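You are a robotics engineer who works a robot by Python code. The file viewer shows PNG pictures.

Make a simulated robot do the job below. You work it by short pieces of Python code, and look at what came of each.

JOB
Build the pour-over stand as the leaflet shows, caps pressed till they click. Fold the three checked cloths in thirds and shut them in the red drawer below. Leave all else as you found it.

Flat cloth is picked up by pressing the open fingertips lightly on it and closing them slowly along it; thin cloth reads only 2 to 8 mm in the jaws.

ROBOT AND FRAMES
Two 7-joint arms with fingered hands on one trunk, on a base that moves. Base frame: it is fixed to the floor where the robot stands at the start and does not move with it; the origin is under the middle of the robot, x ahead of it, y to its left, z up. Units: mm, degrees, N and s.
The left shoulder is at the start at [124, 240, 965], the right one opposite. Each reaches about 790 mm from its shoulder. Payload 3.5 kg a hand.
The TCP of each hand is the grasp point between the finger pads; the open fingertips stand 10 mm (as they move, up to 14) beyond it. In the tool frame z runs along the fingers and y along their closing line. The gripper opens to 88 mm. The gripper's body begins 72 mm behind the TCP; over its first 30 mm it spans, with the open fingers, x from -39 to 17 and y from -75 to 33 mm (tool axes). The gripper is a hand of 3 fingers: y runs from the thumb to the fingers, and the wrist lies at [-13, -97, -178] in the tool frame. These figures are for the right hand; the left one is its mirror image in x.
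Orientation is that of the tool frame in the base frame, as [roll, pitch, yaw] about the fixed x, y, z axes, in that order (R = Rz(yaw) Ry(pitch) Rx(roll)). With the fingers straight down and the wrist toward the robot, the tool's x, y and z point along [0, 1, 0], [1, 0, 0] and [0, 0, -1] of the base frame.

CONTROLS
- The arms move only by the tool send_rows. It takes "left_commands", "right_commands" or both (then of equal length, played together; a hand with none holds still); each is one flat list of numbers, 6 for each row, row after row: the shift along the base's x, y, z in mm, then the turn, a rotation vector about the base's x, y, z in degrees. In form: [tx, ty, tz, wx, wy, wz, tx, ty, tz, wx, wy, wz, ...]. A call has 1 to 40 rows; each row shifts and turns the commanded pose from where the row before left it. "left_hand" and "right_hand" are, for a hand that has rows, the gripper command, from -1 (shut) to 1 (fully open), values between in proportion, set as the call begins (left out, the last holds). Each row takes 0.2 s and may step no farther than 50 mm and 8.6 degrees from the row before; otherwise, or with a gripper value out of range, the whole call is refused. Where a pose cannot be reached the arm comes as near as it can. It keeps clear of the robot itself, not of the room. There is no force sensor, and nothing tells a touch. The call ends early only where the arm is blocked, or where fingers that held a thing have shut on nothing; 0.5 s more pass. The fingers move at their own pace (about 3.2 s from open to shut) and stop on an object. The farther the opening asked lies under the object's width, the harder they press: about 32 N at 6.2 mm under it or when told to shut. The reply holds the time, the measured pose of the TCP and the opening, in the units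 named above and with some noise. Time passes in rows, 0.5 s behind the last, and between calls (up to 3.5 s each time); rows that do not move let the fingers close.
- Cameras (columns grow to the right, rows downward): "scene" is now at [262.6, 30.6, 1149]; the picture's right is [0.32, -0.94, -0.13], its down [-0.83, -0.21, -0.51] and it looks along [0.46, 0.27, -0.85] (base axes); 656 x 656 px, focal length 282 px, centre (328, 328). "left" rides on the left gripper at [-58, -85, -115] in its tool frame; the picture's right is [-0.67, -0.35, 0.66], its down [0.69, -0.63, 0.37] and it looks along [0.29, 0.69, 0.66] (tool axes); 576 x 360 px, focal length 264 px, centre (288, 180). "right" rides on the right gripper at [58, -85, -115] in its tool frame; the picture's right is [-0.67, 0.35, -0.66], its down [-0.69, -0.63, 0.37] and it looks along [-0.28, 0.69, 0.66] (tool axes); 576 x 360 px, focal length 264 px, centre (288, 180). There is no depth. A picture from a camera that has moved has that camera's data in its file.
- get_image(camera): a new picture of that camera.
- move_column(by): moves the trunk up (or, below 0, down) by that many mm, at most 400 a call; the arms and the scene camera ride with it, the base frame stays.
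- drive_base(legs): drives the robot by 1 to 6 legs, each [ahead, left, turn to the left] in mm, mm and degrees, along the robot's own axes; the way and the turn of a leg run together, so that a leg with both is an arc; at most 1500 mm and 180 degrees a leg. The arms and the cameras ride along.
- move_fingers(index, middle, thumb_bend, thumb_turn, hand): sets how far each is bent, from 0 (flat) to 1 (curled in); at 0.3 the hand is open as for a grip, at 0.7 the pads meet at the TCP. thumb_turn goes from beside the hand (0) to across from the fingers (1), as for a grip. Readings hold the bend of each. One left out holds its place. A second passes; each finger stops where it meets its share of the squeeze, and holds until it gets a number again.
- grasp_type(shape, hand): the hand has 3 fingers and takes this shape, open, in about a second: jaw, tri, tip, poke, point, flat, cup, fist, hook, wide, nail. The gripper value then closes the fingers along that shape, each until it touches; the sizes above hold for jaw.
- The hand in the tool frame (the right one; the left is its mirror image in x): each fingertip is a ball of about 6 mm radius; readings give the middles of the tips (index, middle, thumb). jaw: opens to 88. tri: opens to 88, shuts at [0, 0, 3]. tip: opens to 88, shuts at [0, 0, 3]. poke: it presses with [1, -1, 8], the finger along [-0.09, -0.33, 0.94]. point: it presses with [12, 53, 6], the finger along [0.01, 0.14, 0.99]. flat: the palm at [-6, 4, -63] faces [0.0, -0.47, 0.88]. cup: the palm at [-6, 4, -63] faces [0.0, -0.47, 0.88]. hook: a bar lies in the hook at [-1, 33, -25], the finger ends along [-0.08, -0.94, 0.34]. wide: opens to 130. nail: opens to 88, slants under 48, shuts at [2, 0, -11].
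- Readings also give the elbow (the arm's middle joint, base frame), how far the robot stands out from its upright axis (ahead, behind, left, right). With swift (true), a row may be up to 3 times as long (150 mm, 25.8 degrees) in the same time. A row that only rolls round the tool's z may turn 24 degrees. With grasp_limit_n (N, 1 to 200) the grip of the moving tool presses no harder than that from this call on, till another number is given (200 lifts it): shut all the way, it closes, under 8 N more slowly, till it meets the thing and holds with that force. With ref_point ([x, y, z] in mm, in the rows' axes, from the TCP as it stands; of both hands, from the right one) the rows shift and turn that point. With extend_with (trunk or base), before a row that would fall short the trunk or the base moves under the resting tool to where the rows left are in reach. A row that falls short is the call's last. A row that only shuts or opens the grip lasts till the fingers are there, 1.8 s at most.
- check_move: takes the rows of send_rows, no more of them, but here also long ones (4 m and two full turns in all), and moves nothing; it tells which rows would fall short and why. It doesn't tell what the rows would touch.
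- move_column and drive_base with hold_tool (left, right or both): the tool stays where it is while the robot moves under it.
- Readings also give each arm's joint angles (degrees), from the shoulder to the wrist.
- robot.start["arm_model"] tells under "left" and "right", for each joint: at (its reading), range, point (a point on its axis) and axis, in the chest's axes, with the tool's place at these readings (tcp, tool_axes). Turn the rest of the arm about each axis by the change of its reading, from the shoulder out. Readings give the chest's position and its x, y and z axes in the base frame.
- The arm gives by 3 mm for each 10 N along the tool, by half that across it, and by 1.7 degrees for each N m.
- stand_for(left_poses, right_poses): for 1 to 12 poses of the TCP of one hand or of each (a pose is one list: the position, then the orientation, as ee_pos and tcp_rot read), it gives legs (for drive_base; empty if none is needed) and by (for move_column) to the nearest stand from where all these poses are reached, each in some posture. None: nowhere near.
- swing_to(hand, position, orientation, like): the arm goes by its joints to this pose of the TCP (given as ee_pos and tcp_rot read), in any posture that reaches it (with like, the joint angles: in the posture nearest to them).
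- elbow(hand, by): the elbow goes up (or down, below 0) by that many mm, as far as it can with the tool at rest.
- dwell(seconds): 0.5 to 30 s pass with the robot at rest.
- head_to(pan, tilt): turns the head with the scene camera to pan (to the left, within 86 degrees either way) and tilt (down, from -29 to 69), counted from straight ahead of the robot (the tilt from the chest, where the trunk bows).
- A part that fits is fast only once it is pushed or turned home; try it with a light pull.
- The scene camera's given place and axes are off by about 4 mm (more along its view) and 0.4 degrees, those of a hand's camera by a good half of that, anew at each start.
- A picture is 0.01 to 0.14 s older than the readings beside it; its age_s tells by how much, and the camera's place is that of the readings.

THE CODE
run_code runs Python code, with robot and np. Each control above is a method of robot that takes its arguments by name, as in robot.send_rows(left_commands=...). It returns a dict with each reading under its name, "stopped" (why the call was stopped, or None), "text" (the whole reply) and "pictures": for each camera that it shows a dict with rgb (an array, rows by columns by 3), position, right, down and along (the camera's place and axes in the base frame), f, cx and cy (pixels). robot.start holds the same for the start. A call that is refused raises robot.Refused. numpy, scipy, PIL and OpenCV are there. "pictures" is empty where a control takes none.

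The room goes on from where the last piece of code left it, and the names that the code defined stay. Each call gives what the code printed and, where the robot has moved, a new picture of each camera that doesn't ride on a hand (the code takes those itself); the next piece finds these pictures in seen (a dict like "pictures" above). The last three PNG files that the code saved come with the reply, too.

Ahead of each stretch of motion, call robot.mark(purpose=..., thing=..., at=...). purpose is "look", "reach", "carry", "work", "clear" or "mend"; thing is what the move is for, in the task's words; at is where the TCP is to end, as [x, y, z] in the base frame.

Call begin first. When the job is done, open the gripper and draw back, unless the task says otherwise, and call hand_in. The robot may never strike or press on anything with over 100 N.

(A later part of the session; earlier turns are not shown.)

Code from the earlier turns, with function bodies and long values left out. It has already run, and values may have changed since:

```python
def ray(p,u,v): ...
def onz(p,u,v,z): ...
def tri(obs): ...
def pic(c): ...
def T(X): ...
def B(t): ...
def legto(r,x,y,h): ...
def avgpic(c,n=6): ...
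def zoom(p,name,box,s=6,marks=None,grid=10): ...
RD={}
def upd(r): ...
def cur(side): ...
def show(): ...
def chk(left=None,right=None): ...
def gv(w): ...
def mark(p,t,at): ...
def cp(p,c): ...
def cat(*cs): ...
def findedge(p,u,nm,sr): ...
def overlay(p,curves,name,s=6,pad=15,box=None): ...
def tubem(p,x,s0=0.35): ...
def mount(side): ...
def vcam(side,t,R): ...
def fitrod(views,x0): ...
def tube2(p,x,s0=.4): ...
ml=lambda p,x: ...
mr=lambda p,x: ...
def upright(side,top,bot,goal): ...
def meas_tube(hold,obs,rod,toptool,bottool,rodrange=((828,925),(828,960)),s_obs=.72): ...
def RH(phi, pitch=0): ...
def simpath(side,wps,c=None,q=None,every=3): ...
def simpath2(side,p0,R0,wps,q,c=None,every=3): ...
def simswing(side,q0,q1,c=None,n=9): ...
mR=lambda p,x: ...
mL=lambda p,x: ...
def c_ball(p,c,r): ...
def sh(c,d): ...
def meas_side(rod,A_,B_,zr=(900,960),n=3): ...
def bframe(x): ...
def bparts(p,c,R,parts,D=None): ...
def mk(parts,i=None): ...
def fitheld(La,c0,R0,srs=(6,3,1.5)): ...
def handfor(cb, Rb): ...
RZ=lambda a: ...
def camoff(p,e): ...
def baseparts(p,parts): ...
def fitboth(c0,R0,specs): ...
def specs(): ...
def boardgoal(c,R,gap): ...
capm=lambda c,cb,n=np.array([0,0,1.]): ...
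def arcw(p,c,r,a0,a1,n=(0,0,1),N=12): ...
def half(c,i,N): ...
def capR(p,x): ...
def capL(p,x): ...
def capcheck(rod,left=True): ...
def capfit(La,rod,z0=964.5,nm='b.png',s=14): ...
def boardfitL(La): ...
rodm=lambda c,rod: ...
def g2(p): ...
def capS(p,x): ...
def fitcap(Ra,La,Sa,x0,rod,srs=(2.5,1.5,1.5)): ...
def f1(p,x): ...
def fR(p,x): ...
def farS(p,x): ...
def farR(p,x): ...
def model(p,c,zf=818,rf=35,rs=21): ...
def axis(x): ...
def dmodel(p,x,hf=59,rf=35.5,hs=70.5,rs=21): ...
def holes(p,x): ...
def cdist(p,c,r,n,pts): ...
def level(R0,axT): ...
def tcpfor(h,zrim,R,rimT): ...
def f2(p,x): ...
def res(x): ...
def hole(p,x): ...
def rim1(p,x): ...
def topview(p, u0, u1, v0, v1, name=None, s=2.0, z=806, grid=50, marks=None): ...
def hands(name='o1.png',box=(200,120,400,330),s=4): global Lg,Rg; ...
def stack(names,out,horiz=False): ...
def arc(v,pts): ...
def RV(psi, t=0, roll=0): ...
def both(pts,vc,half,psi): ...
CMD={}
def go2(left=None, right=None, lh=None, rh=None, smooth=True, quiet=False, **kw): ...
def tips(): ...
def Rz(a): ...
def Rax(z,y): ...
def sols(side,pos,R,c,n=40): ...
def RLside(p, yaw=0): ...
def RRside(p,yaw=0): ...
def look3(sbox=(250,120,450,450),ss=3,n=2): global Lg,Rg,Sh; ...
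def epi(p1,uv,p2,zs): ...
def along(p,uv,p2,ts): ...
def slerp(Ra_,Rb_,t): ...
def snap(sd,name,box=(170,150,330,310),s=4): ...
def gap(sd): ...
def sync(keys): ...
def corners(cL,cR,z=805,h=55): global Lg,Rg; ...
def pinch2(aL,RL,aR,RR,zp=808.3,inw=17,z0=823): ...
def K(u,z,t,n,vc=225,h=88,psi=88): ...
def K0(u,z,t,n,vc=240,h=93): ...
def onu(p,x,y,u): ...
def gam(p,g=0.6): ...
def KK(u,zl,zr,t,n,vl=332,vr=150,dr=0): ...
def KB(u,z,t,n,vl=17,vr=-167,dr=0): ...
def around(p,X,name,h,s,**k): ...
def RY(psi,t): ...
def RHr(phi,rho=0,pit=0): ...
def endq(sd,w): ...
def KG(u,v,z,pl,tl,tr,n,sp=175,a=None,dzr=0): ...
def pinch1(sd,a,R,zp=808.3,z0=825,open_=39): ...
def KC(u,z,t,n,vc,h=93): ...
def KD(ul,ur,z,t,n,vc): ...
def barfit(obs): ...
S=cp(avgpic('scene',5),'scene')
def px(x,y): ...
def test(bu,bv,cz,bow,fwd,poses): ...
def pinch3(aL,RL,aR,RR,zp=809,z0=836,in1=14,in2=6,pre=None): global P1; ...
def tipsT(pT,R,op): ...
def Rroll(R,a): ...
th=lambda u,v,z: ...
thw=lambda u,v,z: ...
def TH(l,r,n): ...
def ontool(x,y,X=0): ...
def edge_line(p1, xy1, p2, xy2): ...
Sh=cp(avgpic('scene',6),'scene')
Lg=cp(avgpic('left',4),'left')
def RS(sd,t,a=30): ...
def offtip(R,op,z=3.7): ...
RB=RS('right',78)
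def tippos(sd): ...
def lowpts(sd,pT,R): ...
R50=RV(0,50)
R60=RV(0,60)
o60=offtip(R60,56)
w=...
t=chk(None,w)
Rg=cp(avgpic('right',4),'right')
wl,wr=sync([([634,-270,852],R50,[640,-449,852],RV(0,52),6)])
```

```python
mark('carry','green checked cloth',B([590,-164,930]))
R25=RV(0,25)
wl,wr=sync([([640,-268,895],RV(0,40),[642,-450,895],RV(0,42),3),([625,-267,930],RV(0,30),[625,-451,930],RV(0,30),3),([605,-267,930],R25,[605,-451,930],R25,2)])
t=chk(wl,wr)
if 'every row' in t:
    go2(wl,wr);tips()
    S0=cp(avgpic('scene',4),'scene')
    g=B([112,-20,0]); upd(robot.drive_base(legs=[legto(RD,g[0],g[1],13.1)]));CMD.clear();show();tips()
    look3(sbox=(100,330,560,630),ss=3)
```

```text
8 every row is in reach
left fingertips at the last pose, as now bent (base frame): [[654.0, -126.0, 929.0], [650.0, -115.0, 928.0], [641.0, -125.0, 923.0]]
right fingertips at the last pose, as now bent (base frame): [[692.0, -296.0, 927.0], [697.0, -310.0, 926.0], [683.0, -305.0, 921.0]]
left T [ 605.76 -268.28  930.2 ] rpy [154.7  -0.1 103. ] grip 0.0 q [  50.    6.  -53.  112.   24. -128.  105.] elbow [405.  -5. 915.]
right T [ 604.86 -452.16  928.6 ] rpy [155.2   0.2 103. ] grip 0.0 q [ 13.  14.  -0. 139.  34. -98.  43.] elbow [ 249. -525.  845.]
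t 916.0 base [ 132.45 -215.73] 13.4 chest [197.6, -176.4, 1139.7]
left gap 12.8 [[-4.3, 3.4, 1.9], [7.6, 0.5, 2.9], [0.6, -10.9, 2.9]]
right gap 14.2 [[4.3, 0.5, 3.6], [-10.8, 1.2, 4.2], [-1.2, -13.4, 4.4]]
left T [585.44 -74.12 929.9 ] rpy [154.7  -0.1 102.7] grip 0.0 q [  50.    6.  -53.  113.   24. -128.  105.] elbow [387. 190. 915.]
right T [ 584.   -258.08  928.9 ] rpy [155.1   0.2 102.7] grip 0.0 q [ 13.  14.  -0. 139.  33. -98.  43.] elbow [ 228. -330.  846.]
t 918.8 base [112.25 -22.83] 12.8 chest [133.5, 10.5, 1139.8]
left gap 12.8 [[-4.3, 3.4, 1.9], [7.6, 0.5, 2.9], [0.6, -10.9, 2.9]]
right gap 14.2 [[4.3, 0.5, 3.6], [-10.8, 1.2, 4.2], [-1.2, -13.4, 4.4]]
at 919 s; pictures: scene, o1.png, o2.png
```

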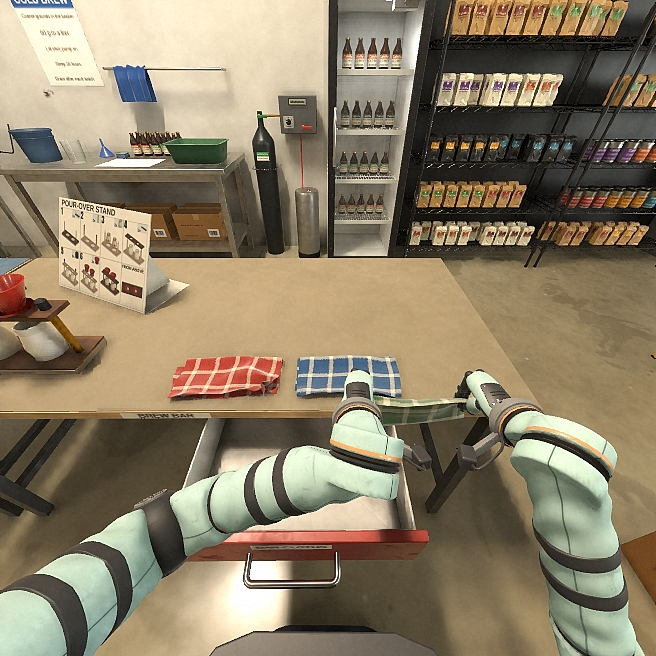

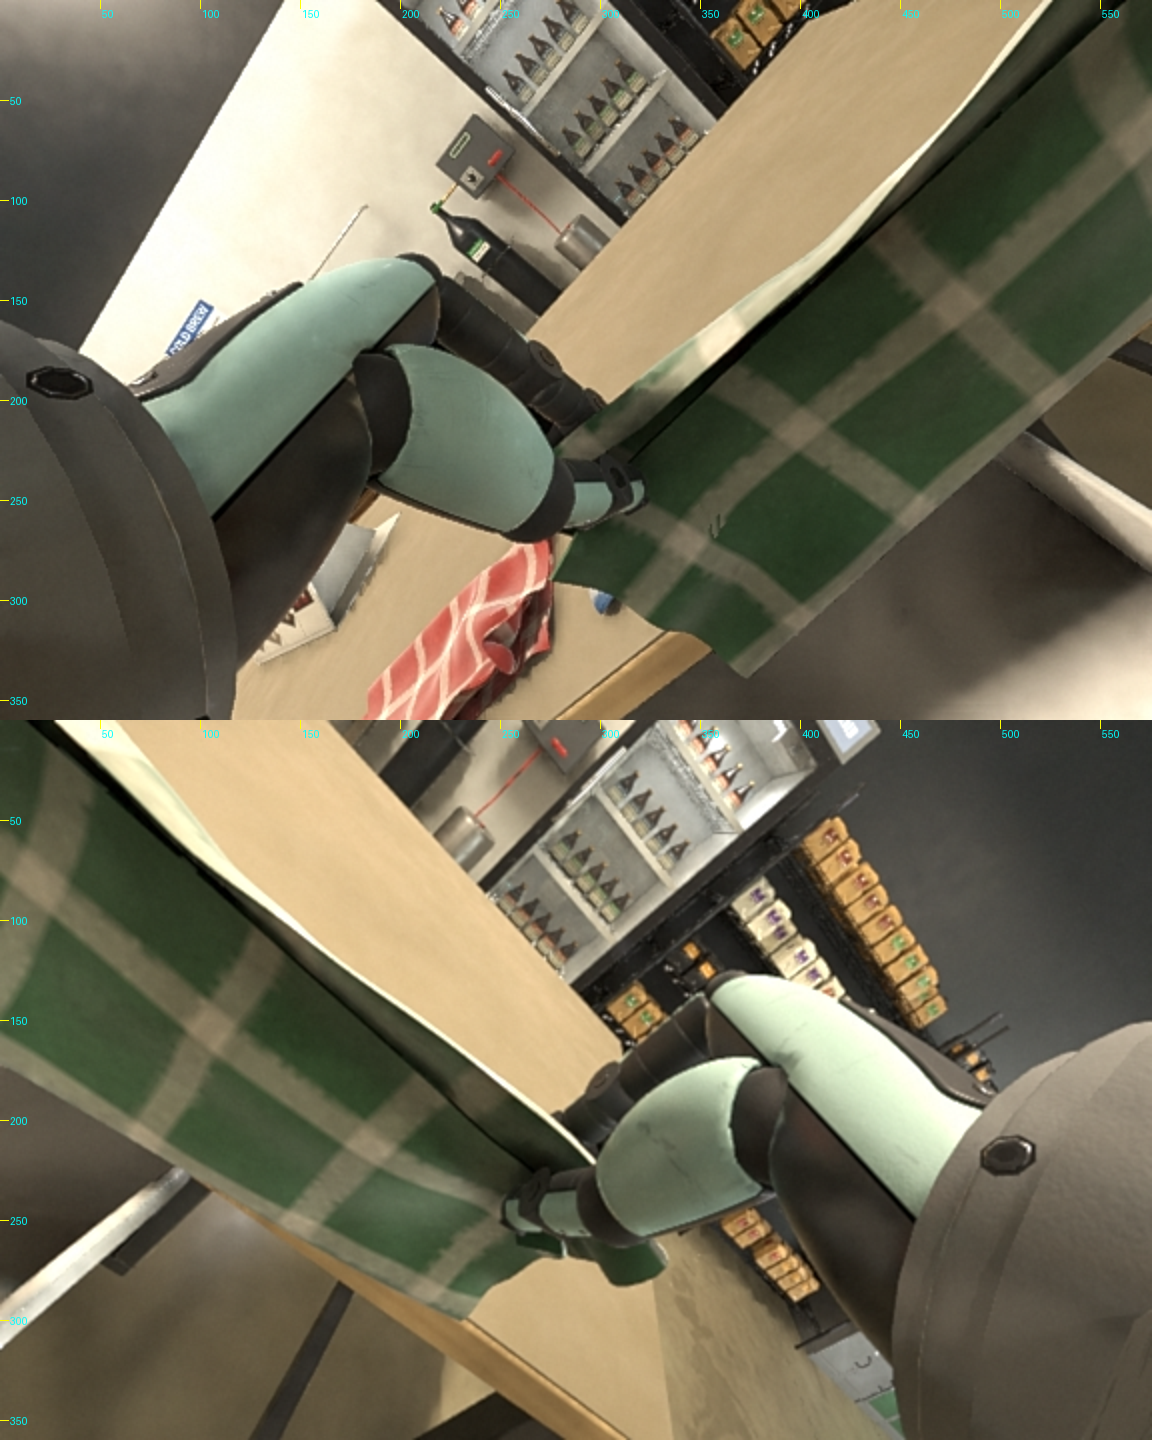

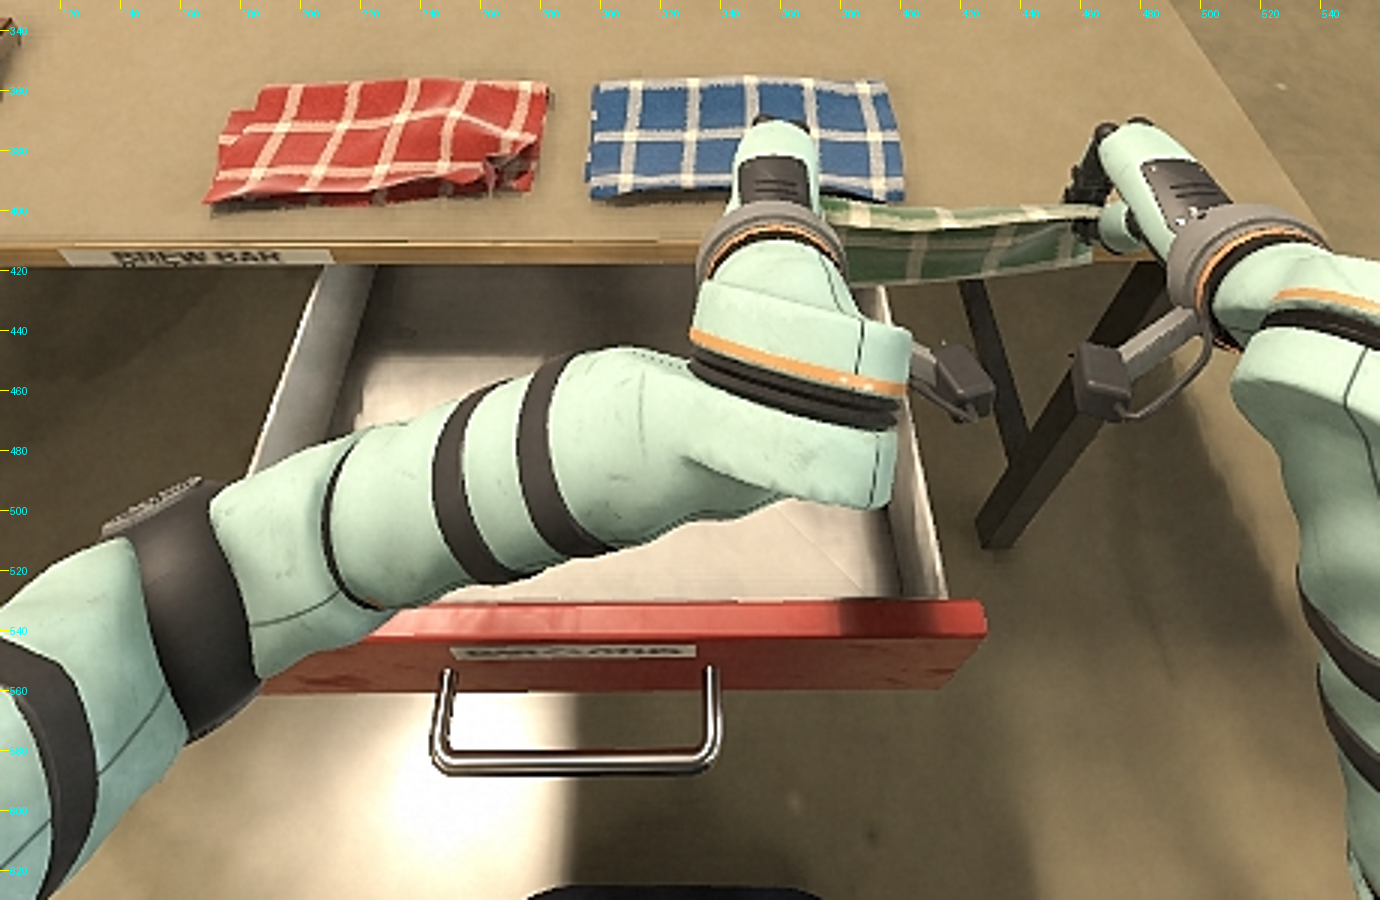

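```python
def px2(x,y): return (100+x/3,330+y/3)
def line_u(p1,xy1,p2,xy2):
    A=[];b=[]
    for p,xy in((p1,xy1),(p2,xy2)):
        o,d=ray(p,*xy);o2=T(o);d2=T(o+d*100)-o2
        n=np.array([d2[2],-d2[1]]);A.append(n);b.append(n@o2[[1,2]])
    return np.linalg.solve(np.array(A),np.array(b)).round(1)
print('floor-left',line_u(S,(40+372/3,320+283/3),Sh,px2(378,266)))
print('walltop-left',line_u(S,(40+292/3,320+283/3),Sh,px2(327,266)))
for z in(645,655,665): print(z,T(onz(Sh,*px2(903,597),z)).round(0),T(onz(Sh,*px2(378,266),z)).round(0))
print('right wall top',T(onz(Sh,*px2(945,597),750)),'front inner',T(onz(Sh,*px2(800,601),765)))
def KD(u,z,t,n,vc=41,h=92): return ([u,vc+h,z],RV(0,t),[u,vc-h,z],RV(0,t),n)
wl,wr=sync([KD(560,880,15,3,vc=-60),KD(515,800,8,4)])
t=chk(wl,wr)
wl2,wr2=sync([KD(560,880,15,3,vc=-60),KD(515,800,8,4),KD(500,765,8,2),KD(560,712,8,4),KD(603,678,5,4)])
simpath2('left',*cur('left'),wl2,np.array(RD['left_joint angles']))
simpath2('right',*cur('right'),wr2,np.array(RD['right_joint angles']))
```

```text
floor-left [250.  670.2]
walltop-left [253.4 760. ]
645 [ 460. -177.  645.] [719. 260. 645.]
655 [ 458. -175.  655.] [712. 256. 655.]
665 [ 455. -173.  665.] [706. 252. 665.]
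right wall top [ 433.77 -179.11  750.  ] front inner [428.02 -91.05 765.  ]
7 every row is in reach
left fingertips at the last pose, as now bent (base frame): [[475.0, 242.0, 797.0], [471.0, 253.0, 797.0], [461.0, 243.0, 796.0]]
right fingertips at the last pose, as now bent (base frame): [[512.0, 71.0, 797.0], [517.0, 57.0, 796.0], [501.0, 62.0, 794.0]]
0 [585. -74. 930.] [  50.    6.  -53.  112.   24. -127.  105.] 0.0 elb [387. 192. 916.] wr [ 422.  -60. 1049.]
3 [560.  32. 880.] [  37.   21.  -46.  127.   35. -125.  100.] 0.0 elb [343. 285. 890.] wr [ 420.   45. 1027.]
6 [526. 108. 820.] [  26.   38.  -46.  132.   33. -110.   98.] 0.0 elb [291. 375. 902.] wr [401. 120. 979.]
9 [500. 133. 765.] [ 20.  44. -51. 130.  23. -97.  98.] 0.0 elb [257. 405. 910.] wr [379. 146. 928.]
12 [545. 133. 725.] [ 25.  42. -53. 117.  20. -85.  95.] 0.0 elb [282. 394. 912.] wr [424. 146. 888.]
15 [582. 133. 695.] [ 30.  40. -54. 105.  20. -77.  93.] 0.0 elb [306. 379. 913.] wr [465. 146. 861.]
17 [603. 133. 678.] [ 33.  38. -55.  97.  22. -72.  90.] 0.0 elb [321. 368. 914.] wr [491. 146. 847.]
0 [ 584. -258.  929.] [ 14.  14.  -0. 138.  33. -97.  43.] 0.0 elb [ 228. -331.  845.] wr [ 421. -269. 1049.]
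3 [ 560. -152.  880.] [  14.    1.  -18.  133.   18. -107.   51.] 0.0 elb [ 224. -254.  836.] wr [ 420. -165. 1027.]
6 [526. -76. 820.] [   9.   -3.  -33.  124.    5. -103.   59.] 0.0 elb [ 196. -230.  834.] wr [401. -89. 979.]
9 [500. -51. 765.] [  6.  -0. -40. 117.  -2. -95.  66.] 0.0 elb [ 174. -241.  832.] wr [379. -64. 928.]
12 [545. -51. 725.] [ 13.   2. -37. 105.  -1. -86.  67.] 0.0 elb [ 212. -250.  835.] wr [424. -64. 888.]
15 [582. -51. 695.] [ 19.   2. -35.  93.   1. -79.  67.] 0.0 elb [ 247. -250.  841.] wr [465. -64. 861.]
17 [603. -51. 678.] [ 23.   2. -34.  85.   2. -76.  67.] 0.0 elb [ 269. -247.  848.] wr [491. -64. 847.]
at 919 s; pictures: scene
```

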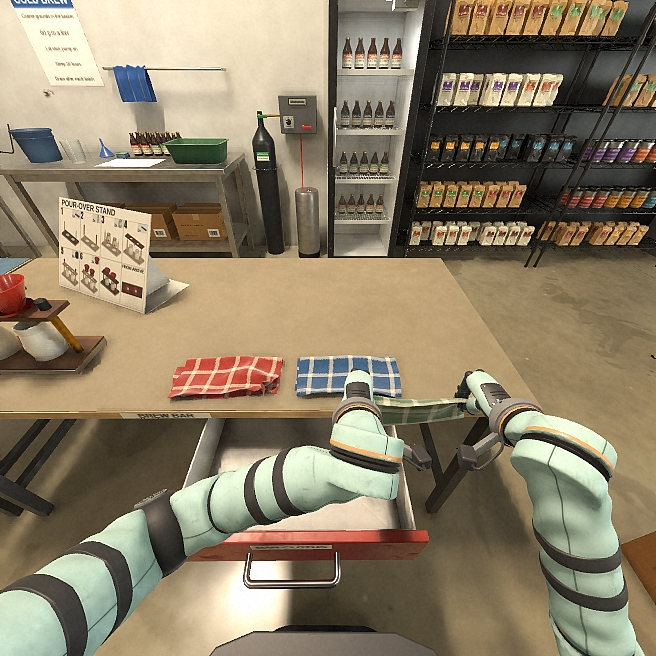

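```python
upd(robot.elbow(hand='right',by=130));CMD.clear()
mark('carry','green checked cloth',B([602,41,682]))
wl,wr=sync([KD(565,885,15,3,vc=-55),KD(520,825,8,3,vc=30),KD(497,778,8,2)])
t=chk(wl,wr)
if 'every row' in t:
    go2(wl,wr);tips()
    look3(sbox=(150,380,480,600),ss=4)
```

```text
8 every row is in reach
left fingertips at the last pose, as now bent (base frame): [[457.0, 240.0, 775.0], [453.0, 251.0, 775.0], [443.0, 241.0, 774.0]]
right fingertips at the last pose, as now bent (base frame): [[495.0, 69.0, 775.0], [499.0, 54.0, 774.0], [484.0, 60.0, 773.0]]
left T [497.25 134.6  778.5 ] rpy [171.9   0.4 103.1] grip 0.0 q [  19.   44.  -49.  134.   25. -100.   98.] elbow [253. 406. 909.]
right T [496.92 -49.93 778.3 ] rpy [171.9  -0.1 103.4] grip 0.0 q [  28.   20.  -58.  121.   24. -117.  104.] elbow [ 294. -329.  864.]
t 922.9 base [112.3  -23.05] 12.8 chest [133.4, 10.5, 1139.4]
left gap 12.8 [[-4.3, 3.4, 1.9], [7.6, 0.5, 2.9], [0.6, -10.9, 2.9]]
right gap 13.9 [[4.3, 0.5, 3.6], [-9.6, 0.5, 3.9], [-1.2, -13.4, 4.4]]
at 924 s; pictures: scene, o1.png, o2.png
```

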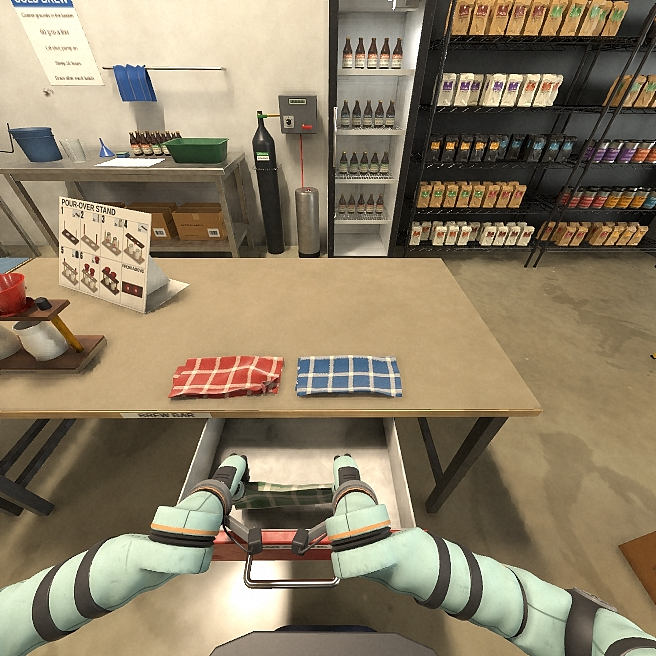

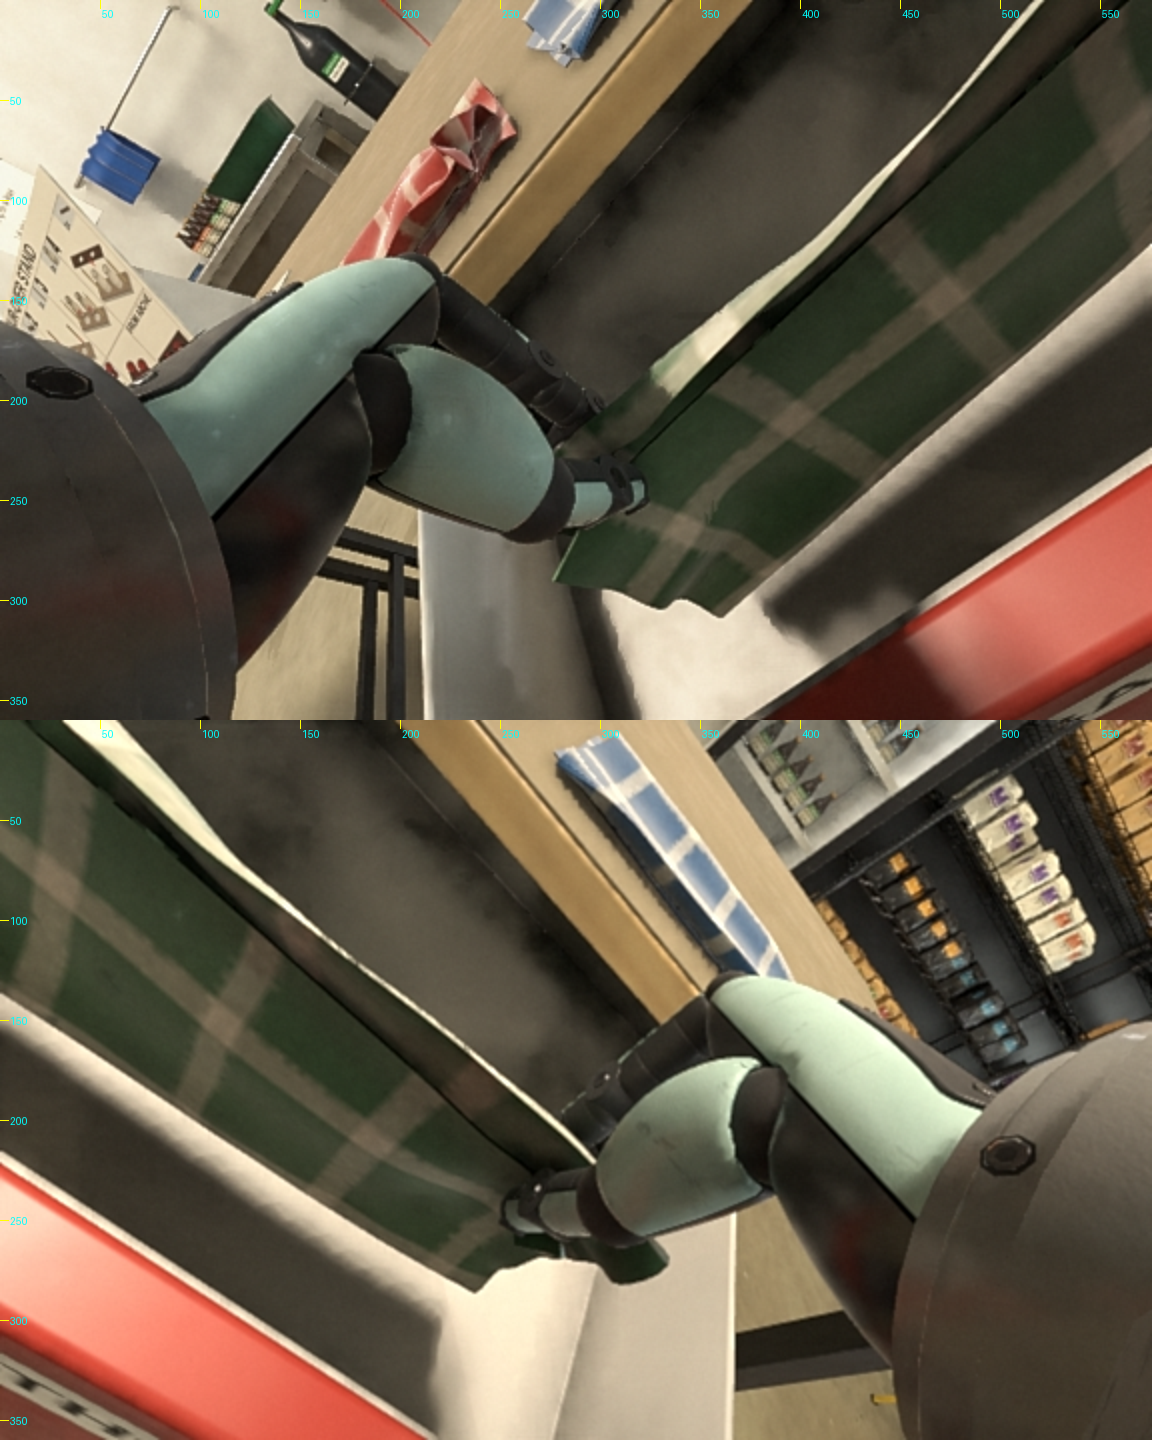

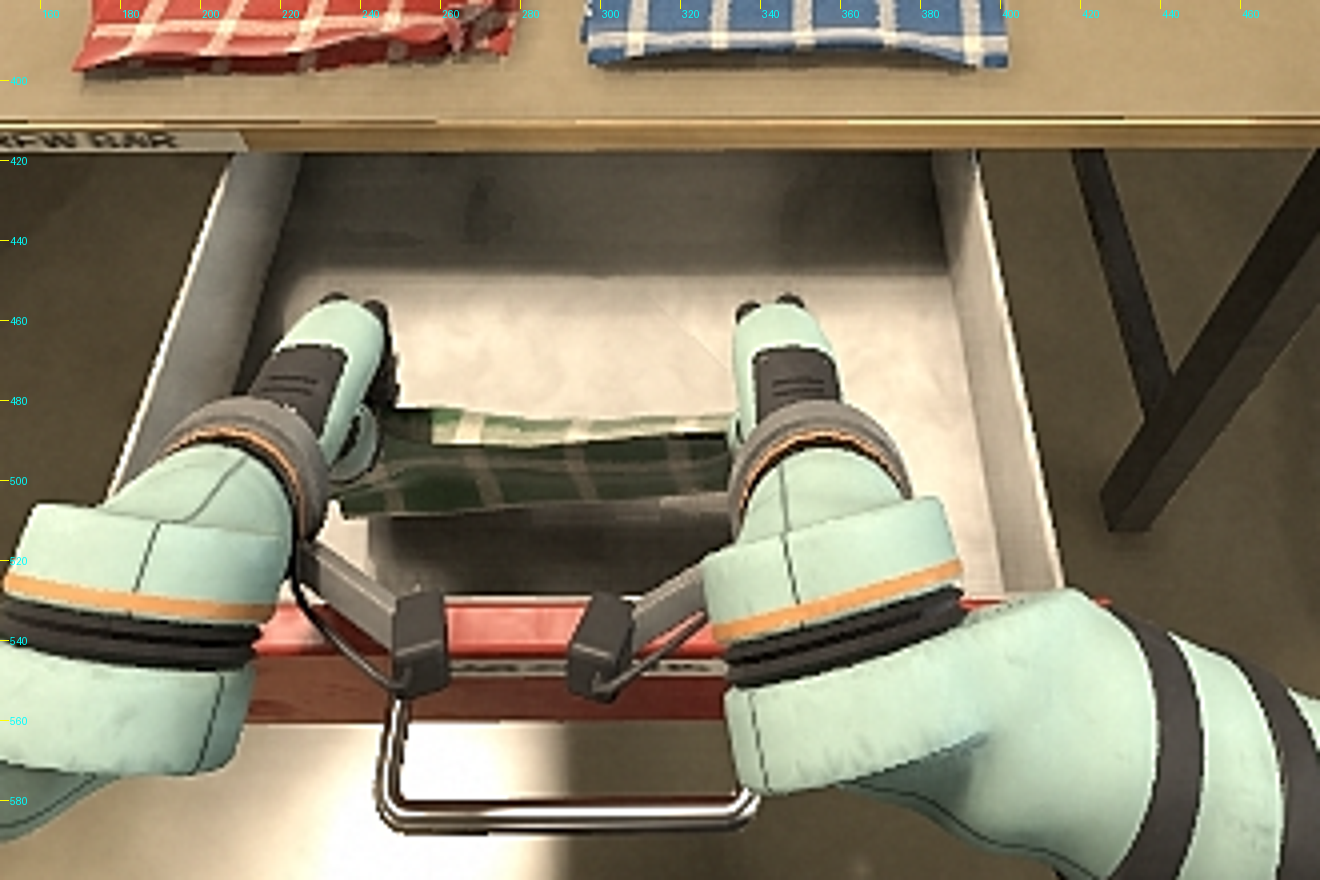

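```python
X,e=tri([(Sh,235.8,509.5),(Lg,360,308.5)]);print('loop L',T(X),e)
X,e=tri([(Sh,242,510.5),(Lg,381,304)]);print('shadow',T(X),e)
print('floor R',line_u(Sh,(150+985/4,380+520/4),Rg,(571/2,(1370-720)/2)),'wall top R',line_u(Sh,(150+1045/4,380+500/4),Rg,(733/2,(1330-720)/2)))
print('floor L',line_u(Sh,(150+268/4,380+285/4),Lg,(590/2,660/2)),'wall top L',line_u(Sh,(150+190/4,380+270/4),Lg,(421/2,600/2)))
```

```text
loop L [483.58 166.88 684.76] [[0.1, -0.1], [-0.0, 0.4]]
shadow [492.75 163.35 648.03] [[0.1, -0.1], [-0.1, 0.3]]
floor R [-168.2  665.5] wall top R [-178.8  753.4]
floor L [252.3 659.9] wall top L [260.  753.2]
at 924 s; pictures: none, as the robot has not moved
```

```python
wl,wr=sync([KD(500,756,8,2),KD(548,710,7,5),KD(598,679,4,5)])
t=chk(wl,wr)
if 'every row' in t:
    go2(wl,wr);tips()
    look3(sbox=(150,380,480,600),ss=4)
```

```text
12 every row is in reach
left fingertips at the last pose, as now bent (base frame): [[555.0, 261.0, 676.0], [551.0, 273.0, 676.0], [541.0, 262.0, 675.0]]
right fingertips at the last pose, as now bent (base frame): [[593.0, 90.0, 676.0], [596.0, 76.0, 675.0], [582.0, 82.0, 674.0]]
left T [597.69 134.74 679.5 ] rpy [175.7   0.3 103.3] grip 0.0 q [ 32.  38. -54. 100.  23. -73.  89.] elbow [315. 371. 912.]
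right T [597.67 -49.35 680.1 ] rpy [175.8  -0.2 103. ] grip 0.0 q [ 42.  20. -63.  88.  22. -84. 100.] elbow [ 359. -317.  899.]
t 927.6 base [112.3  -23.05] 12.8 chest [133.5, 10.4, 1139.8]
left gap 12.8 [[-4.3, 3.4, 1.9], [7.6, 0.5, 2.9], [0.6, -10.9, 2.9]]
right gap 13.9 [[4.3, 0.5, 3.6], [-9.6, 0.5, 3.9], [-1.2, -13.4, 4.4]]
at 928 s; pictures: scene, o1.png, o2.png
```

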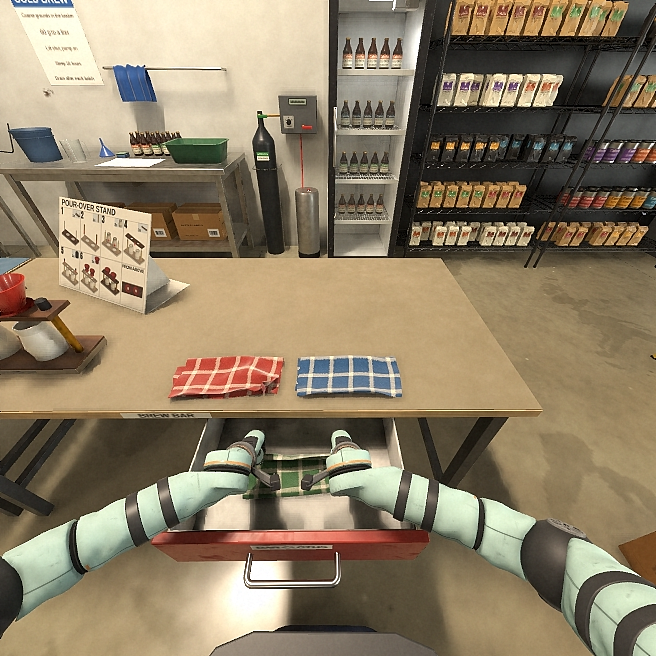

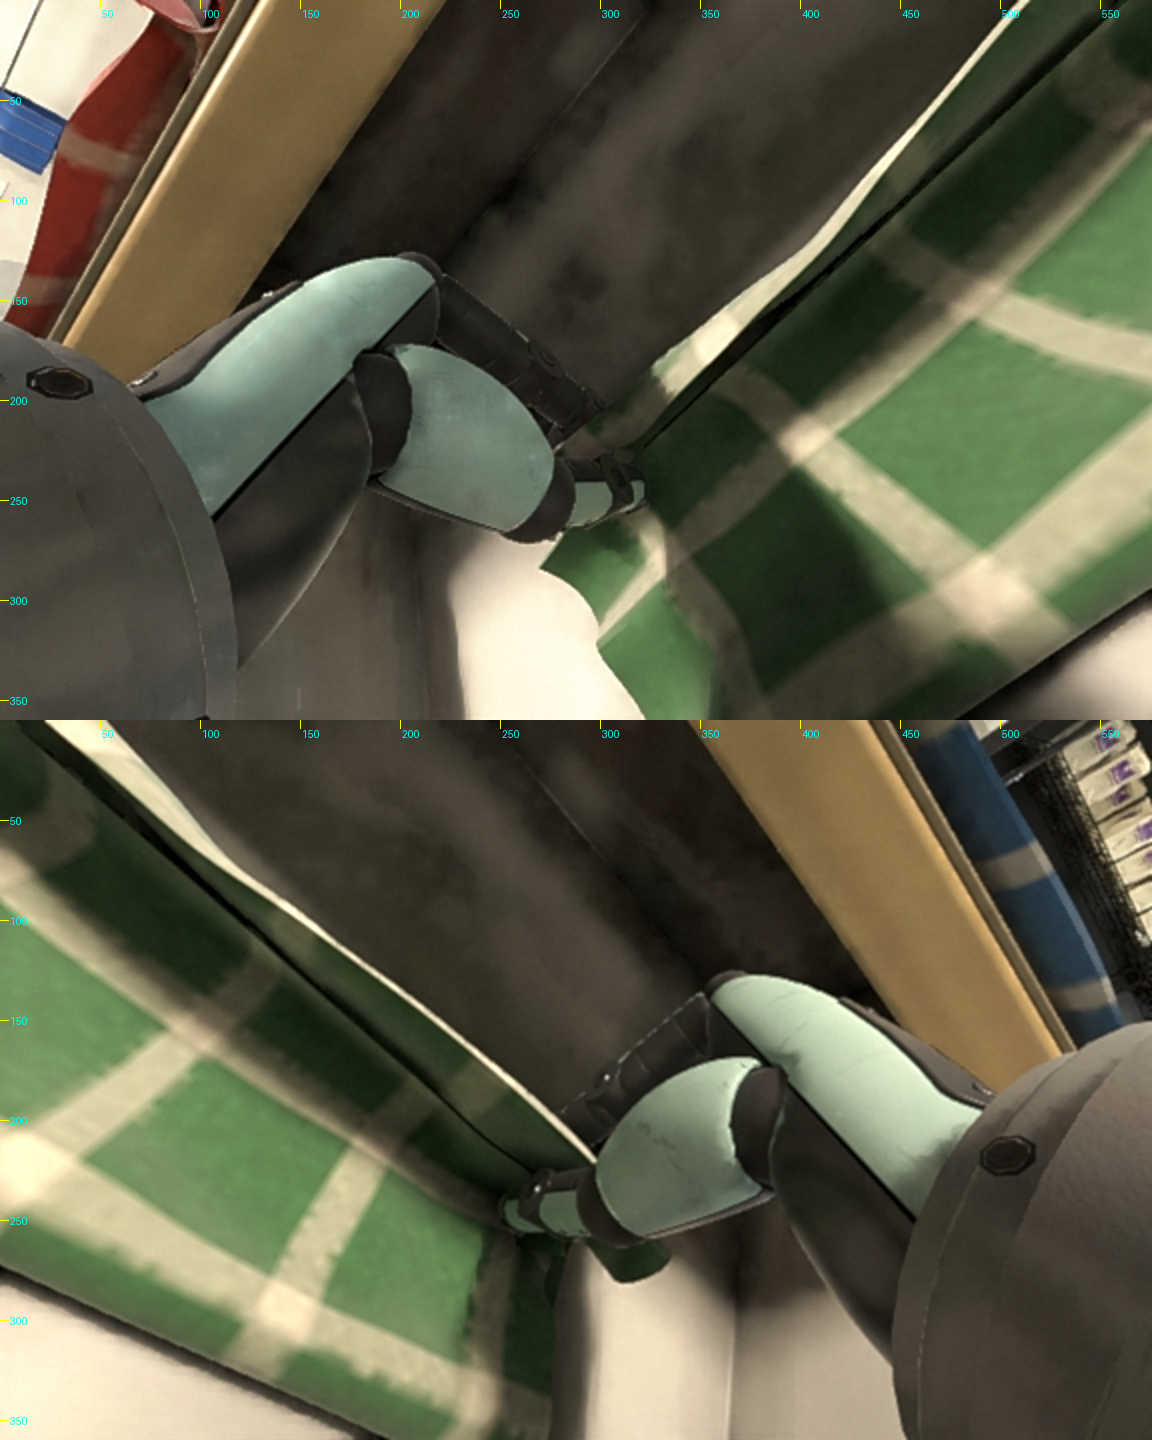

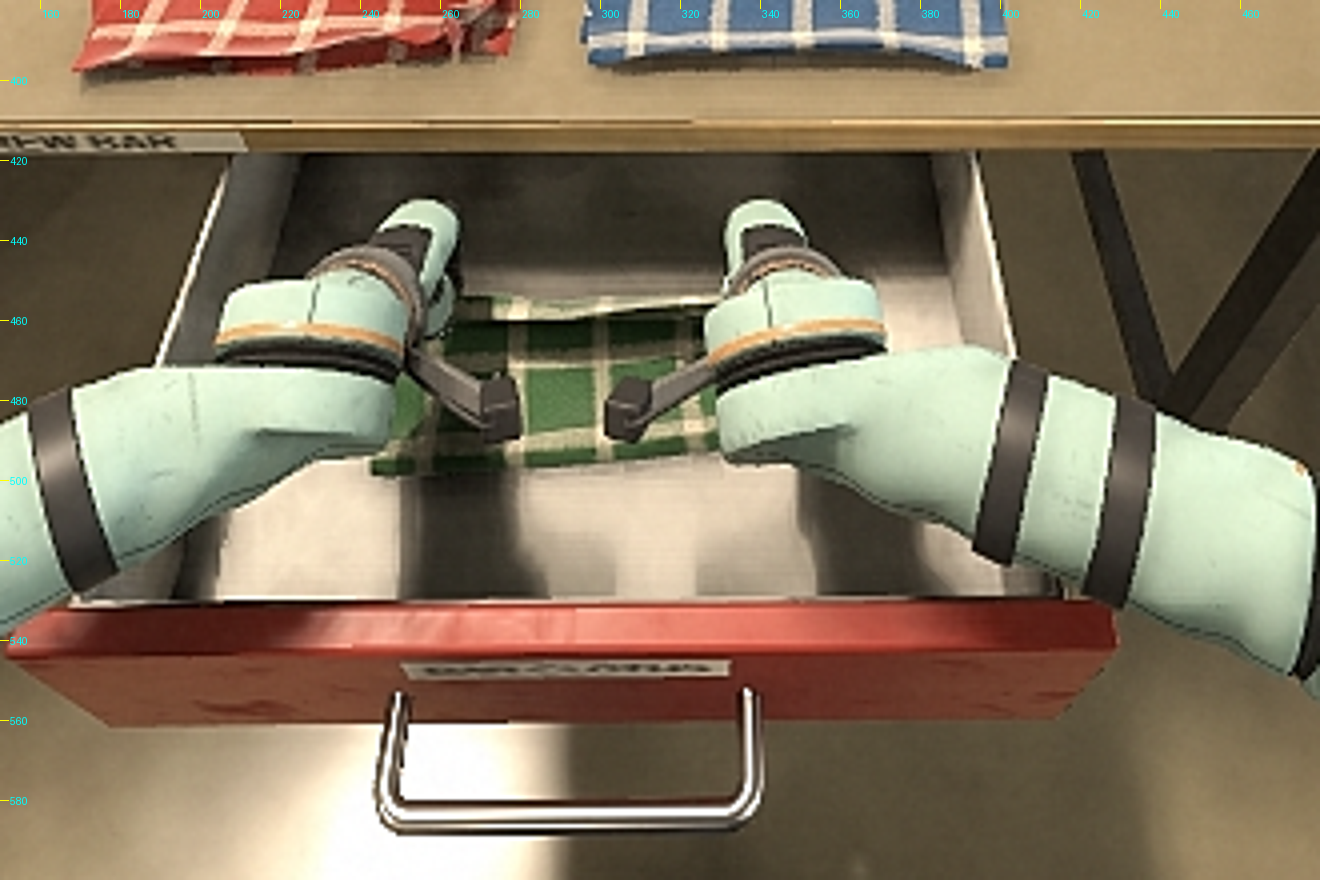

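```python
mark('clear','green checked cloth',B([570,41,760]))
wl,wr=sync([KD(602,680,4,2),KD(603,684,4,7)])
go2(wl,wr,lh=gv(54),rh=gv(54),grasp_limit_n=12,smooth=False,quiet=True);tips()
La=cp(pic('left'),'left');Ra=cp(pic('right'),'right')
wl,wr=sync([KD(603,706,5,2),KD(575,735,8,2),KD(550,800,12,3)])
go2(wl,wr)
look3(sbox=(150,380,480,600),ss=4)
zoom(gam(La,.7),'a.png',(0,0,576,360),2,grid=0);zoom(gam(Ra,.7),'b.png',(0,0,576,360),2,grid=0);stack(['a.png','b.png'],'o3.png')
```

```text
left gap 66.6 [[-5.5, 33.2, 3.1], [9.2, 32.9, 2.6], [0.0, -33.5, 1.8]]
right gap 67.8 [[5.2, 33.7, 2.8], [-9.4, 33.1, 3.2], [-0.2, -34.4, 2.3]]
left T [549.89 134.47 800.9 ] rpy [167.8   0.2 103.1] grip 52.7 q [ 26.  44. -47. 129.  27. -97.  96.] elbow [288. 402. 922.]
right T [549.76 -50.52 800.5 ] rpy [168.1  -0.1 103.3] grip 53.1 q [  36.   22.  -56.  117.   26. -113.  104.] elbow [ 333. -330.  886.]
t 932.0 base [112.3  -23.05] 12.8 chest [133.5, 10.4, 1140.1]
at 932 s; pictures: scene, o1.png, o2.png, o3.png
```

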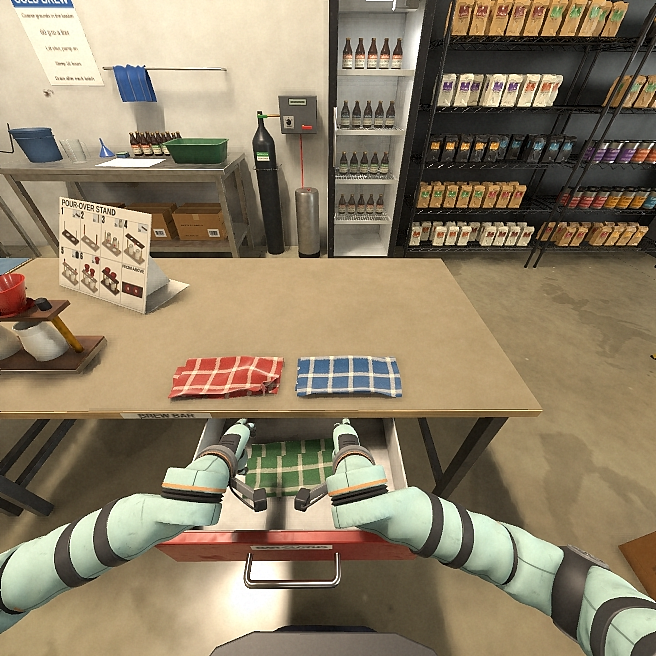

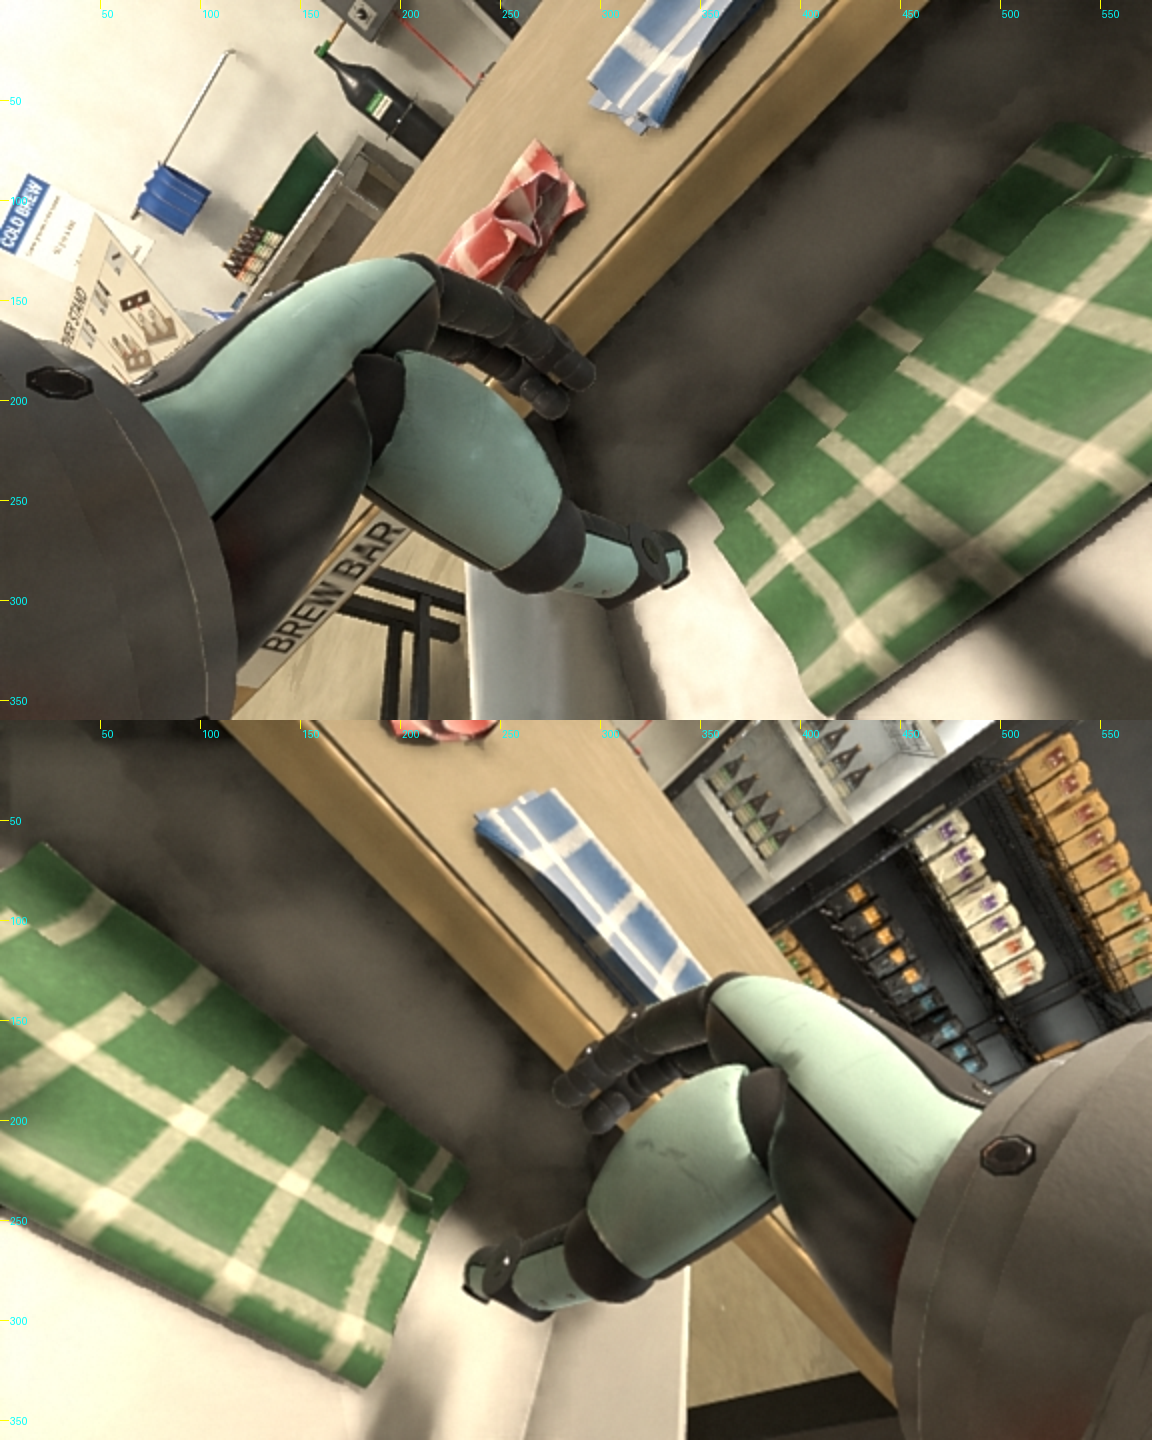

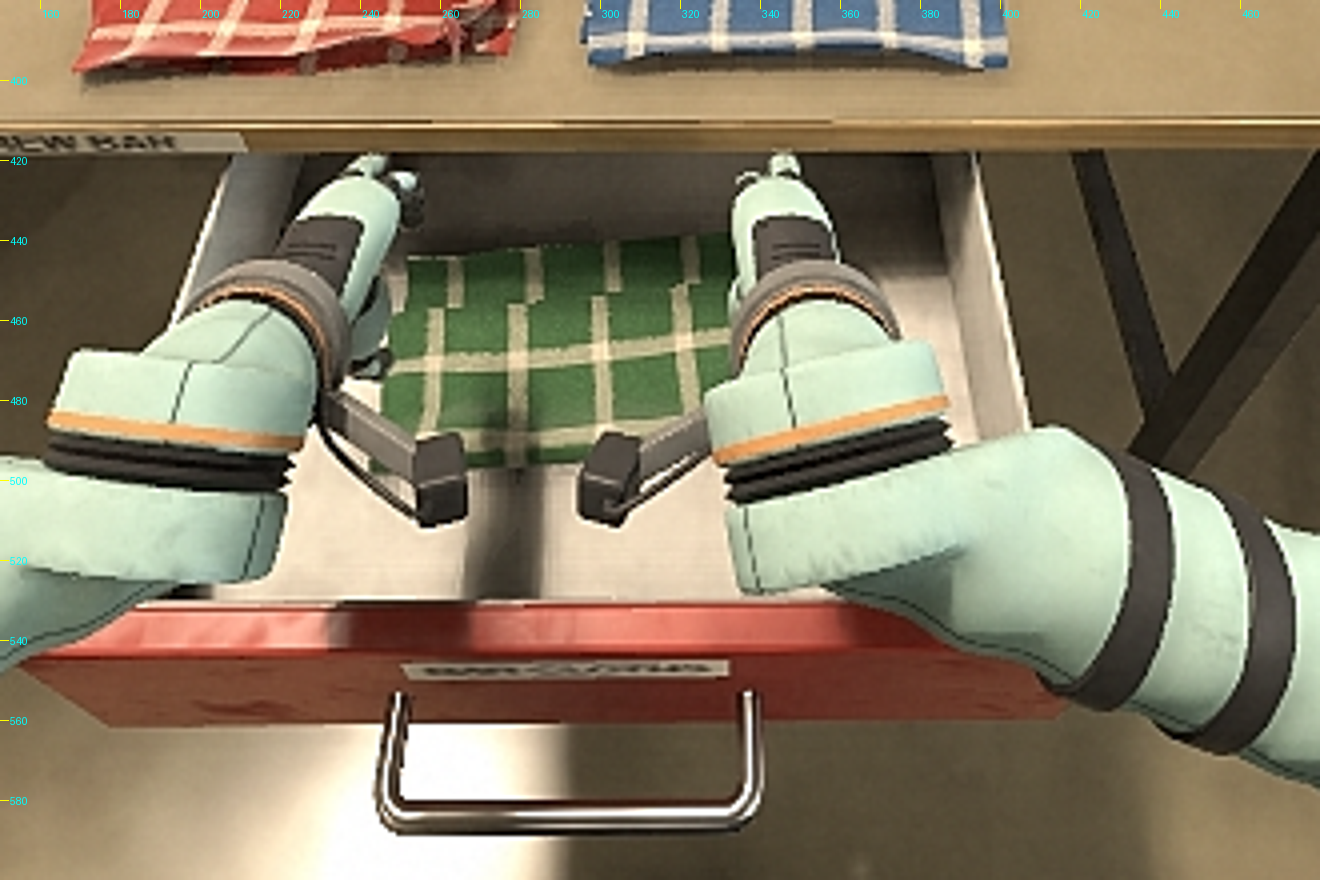

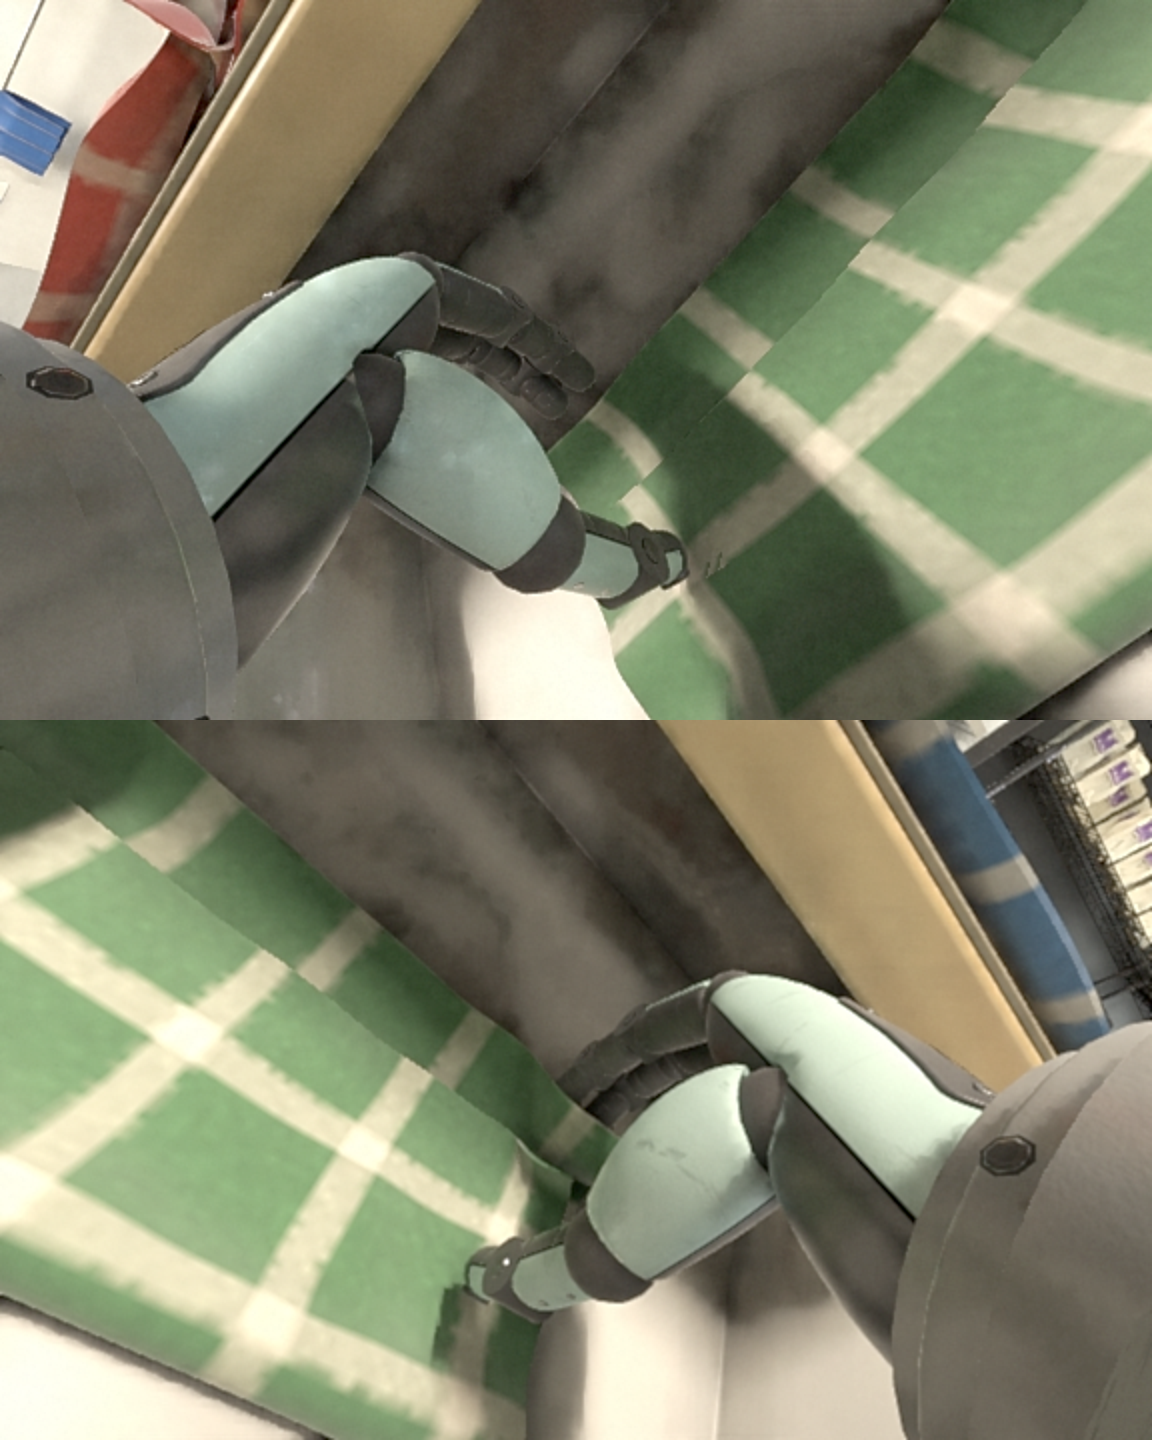

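```python
topview(Lg,460,680,-110,200,'a.png',s=3,z=666,grid=20)
topview(Rg,460,680,-110,200,'b.png',s=3,z=666,grid=20)
stack(['a.png','b.png'],'o1.png',True)
topview(Sh,460,680,-110,200,'o2.png',s=3,z=666,grid=20)
for nm,o in dict(stripe3_flap=[(Lg,450.5,184),(Rg,117,173.5)],stripe3_crease=[(Lg,431.5,155),(Rg,149,159.5)]).items():
    X,e=tri(o);print(nm,T(X),e)
```

```text
stripe3_flap [612.28  48.93 660.5 ] [[-0.2, -0.2], [-0.2, 0.2]]
stripe3_crease [640.62  40.08 673.72] [[0.9, 0.8], [0.8, -0.8]]
at 932 s; pictures: o1.png, o2.png
```

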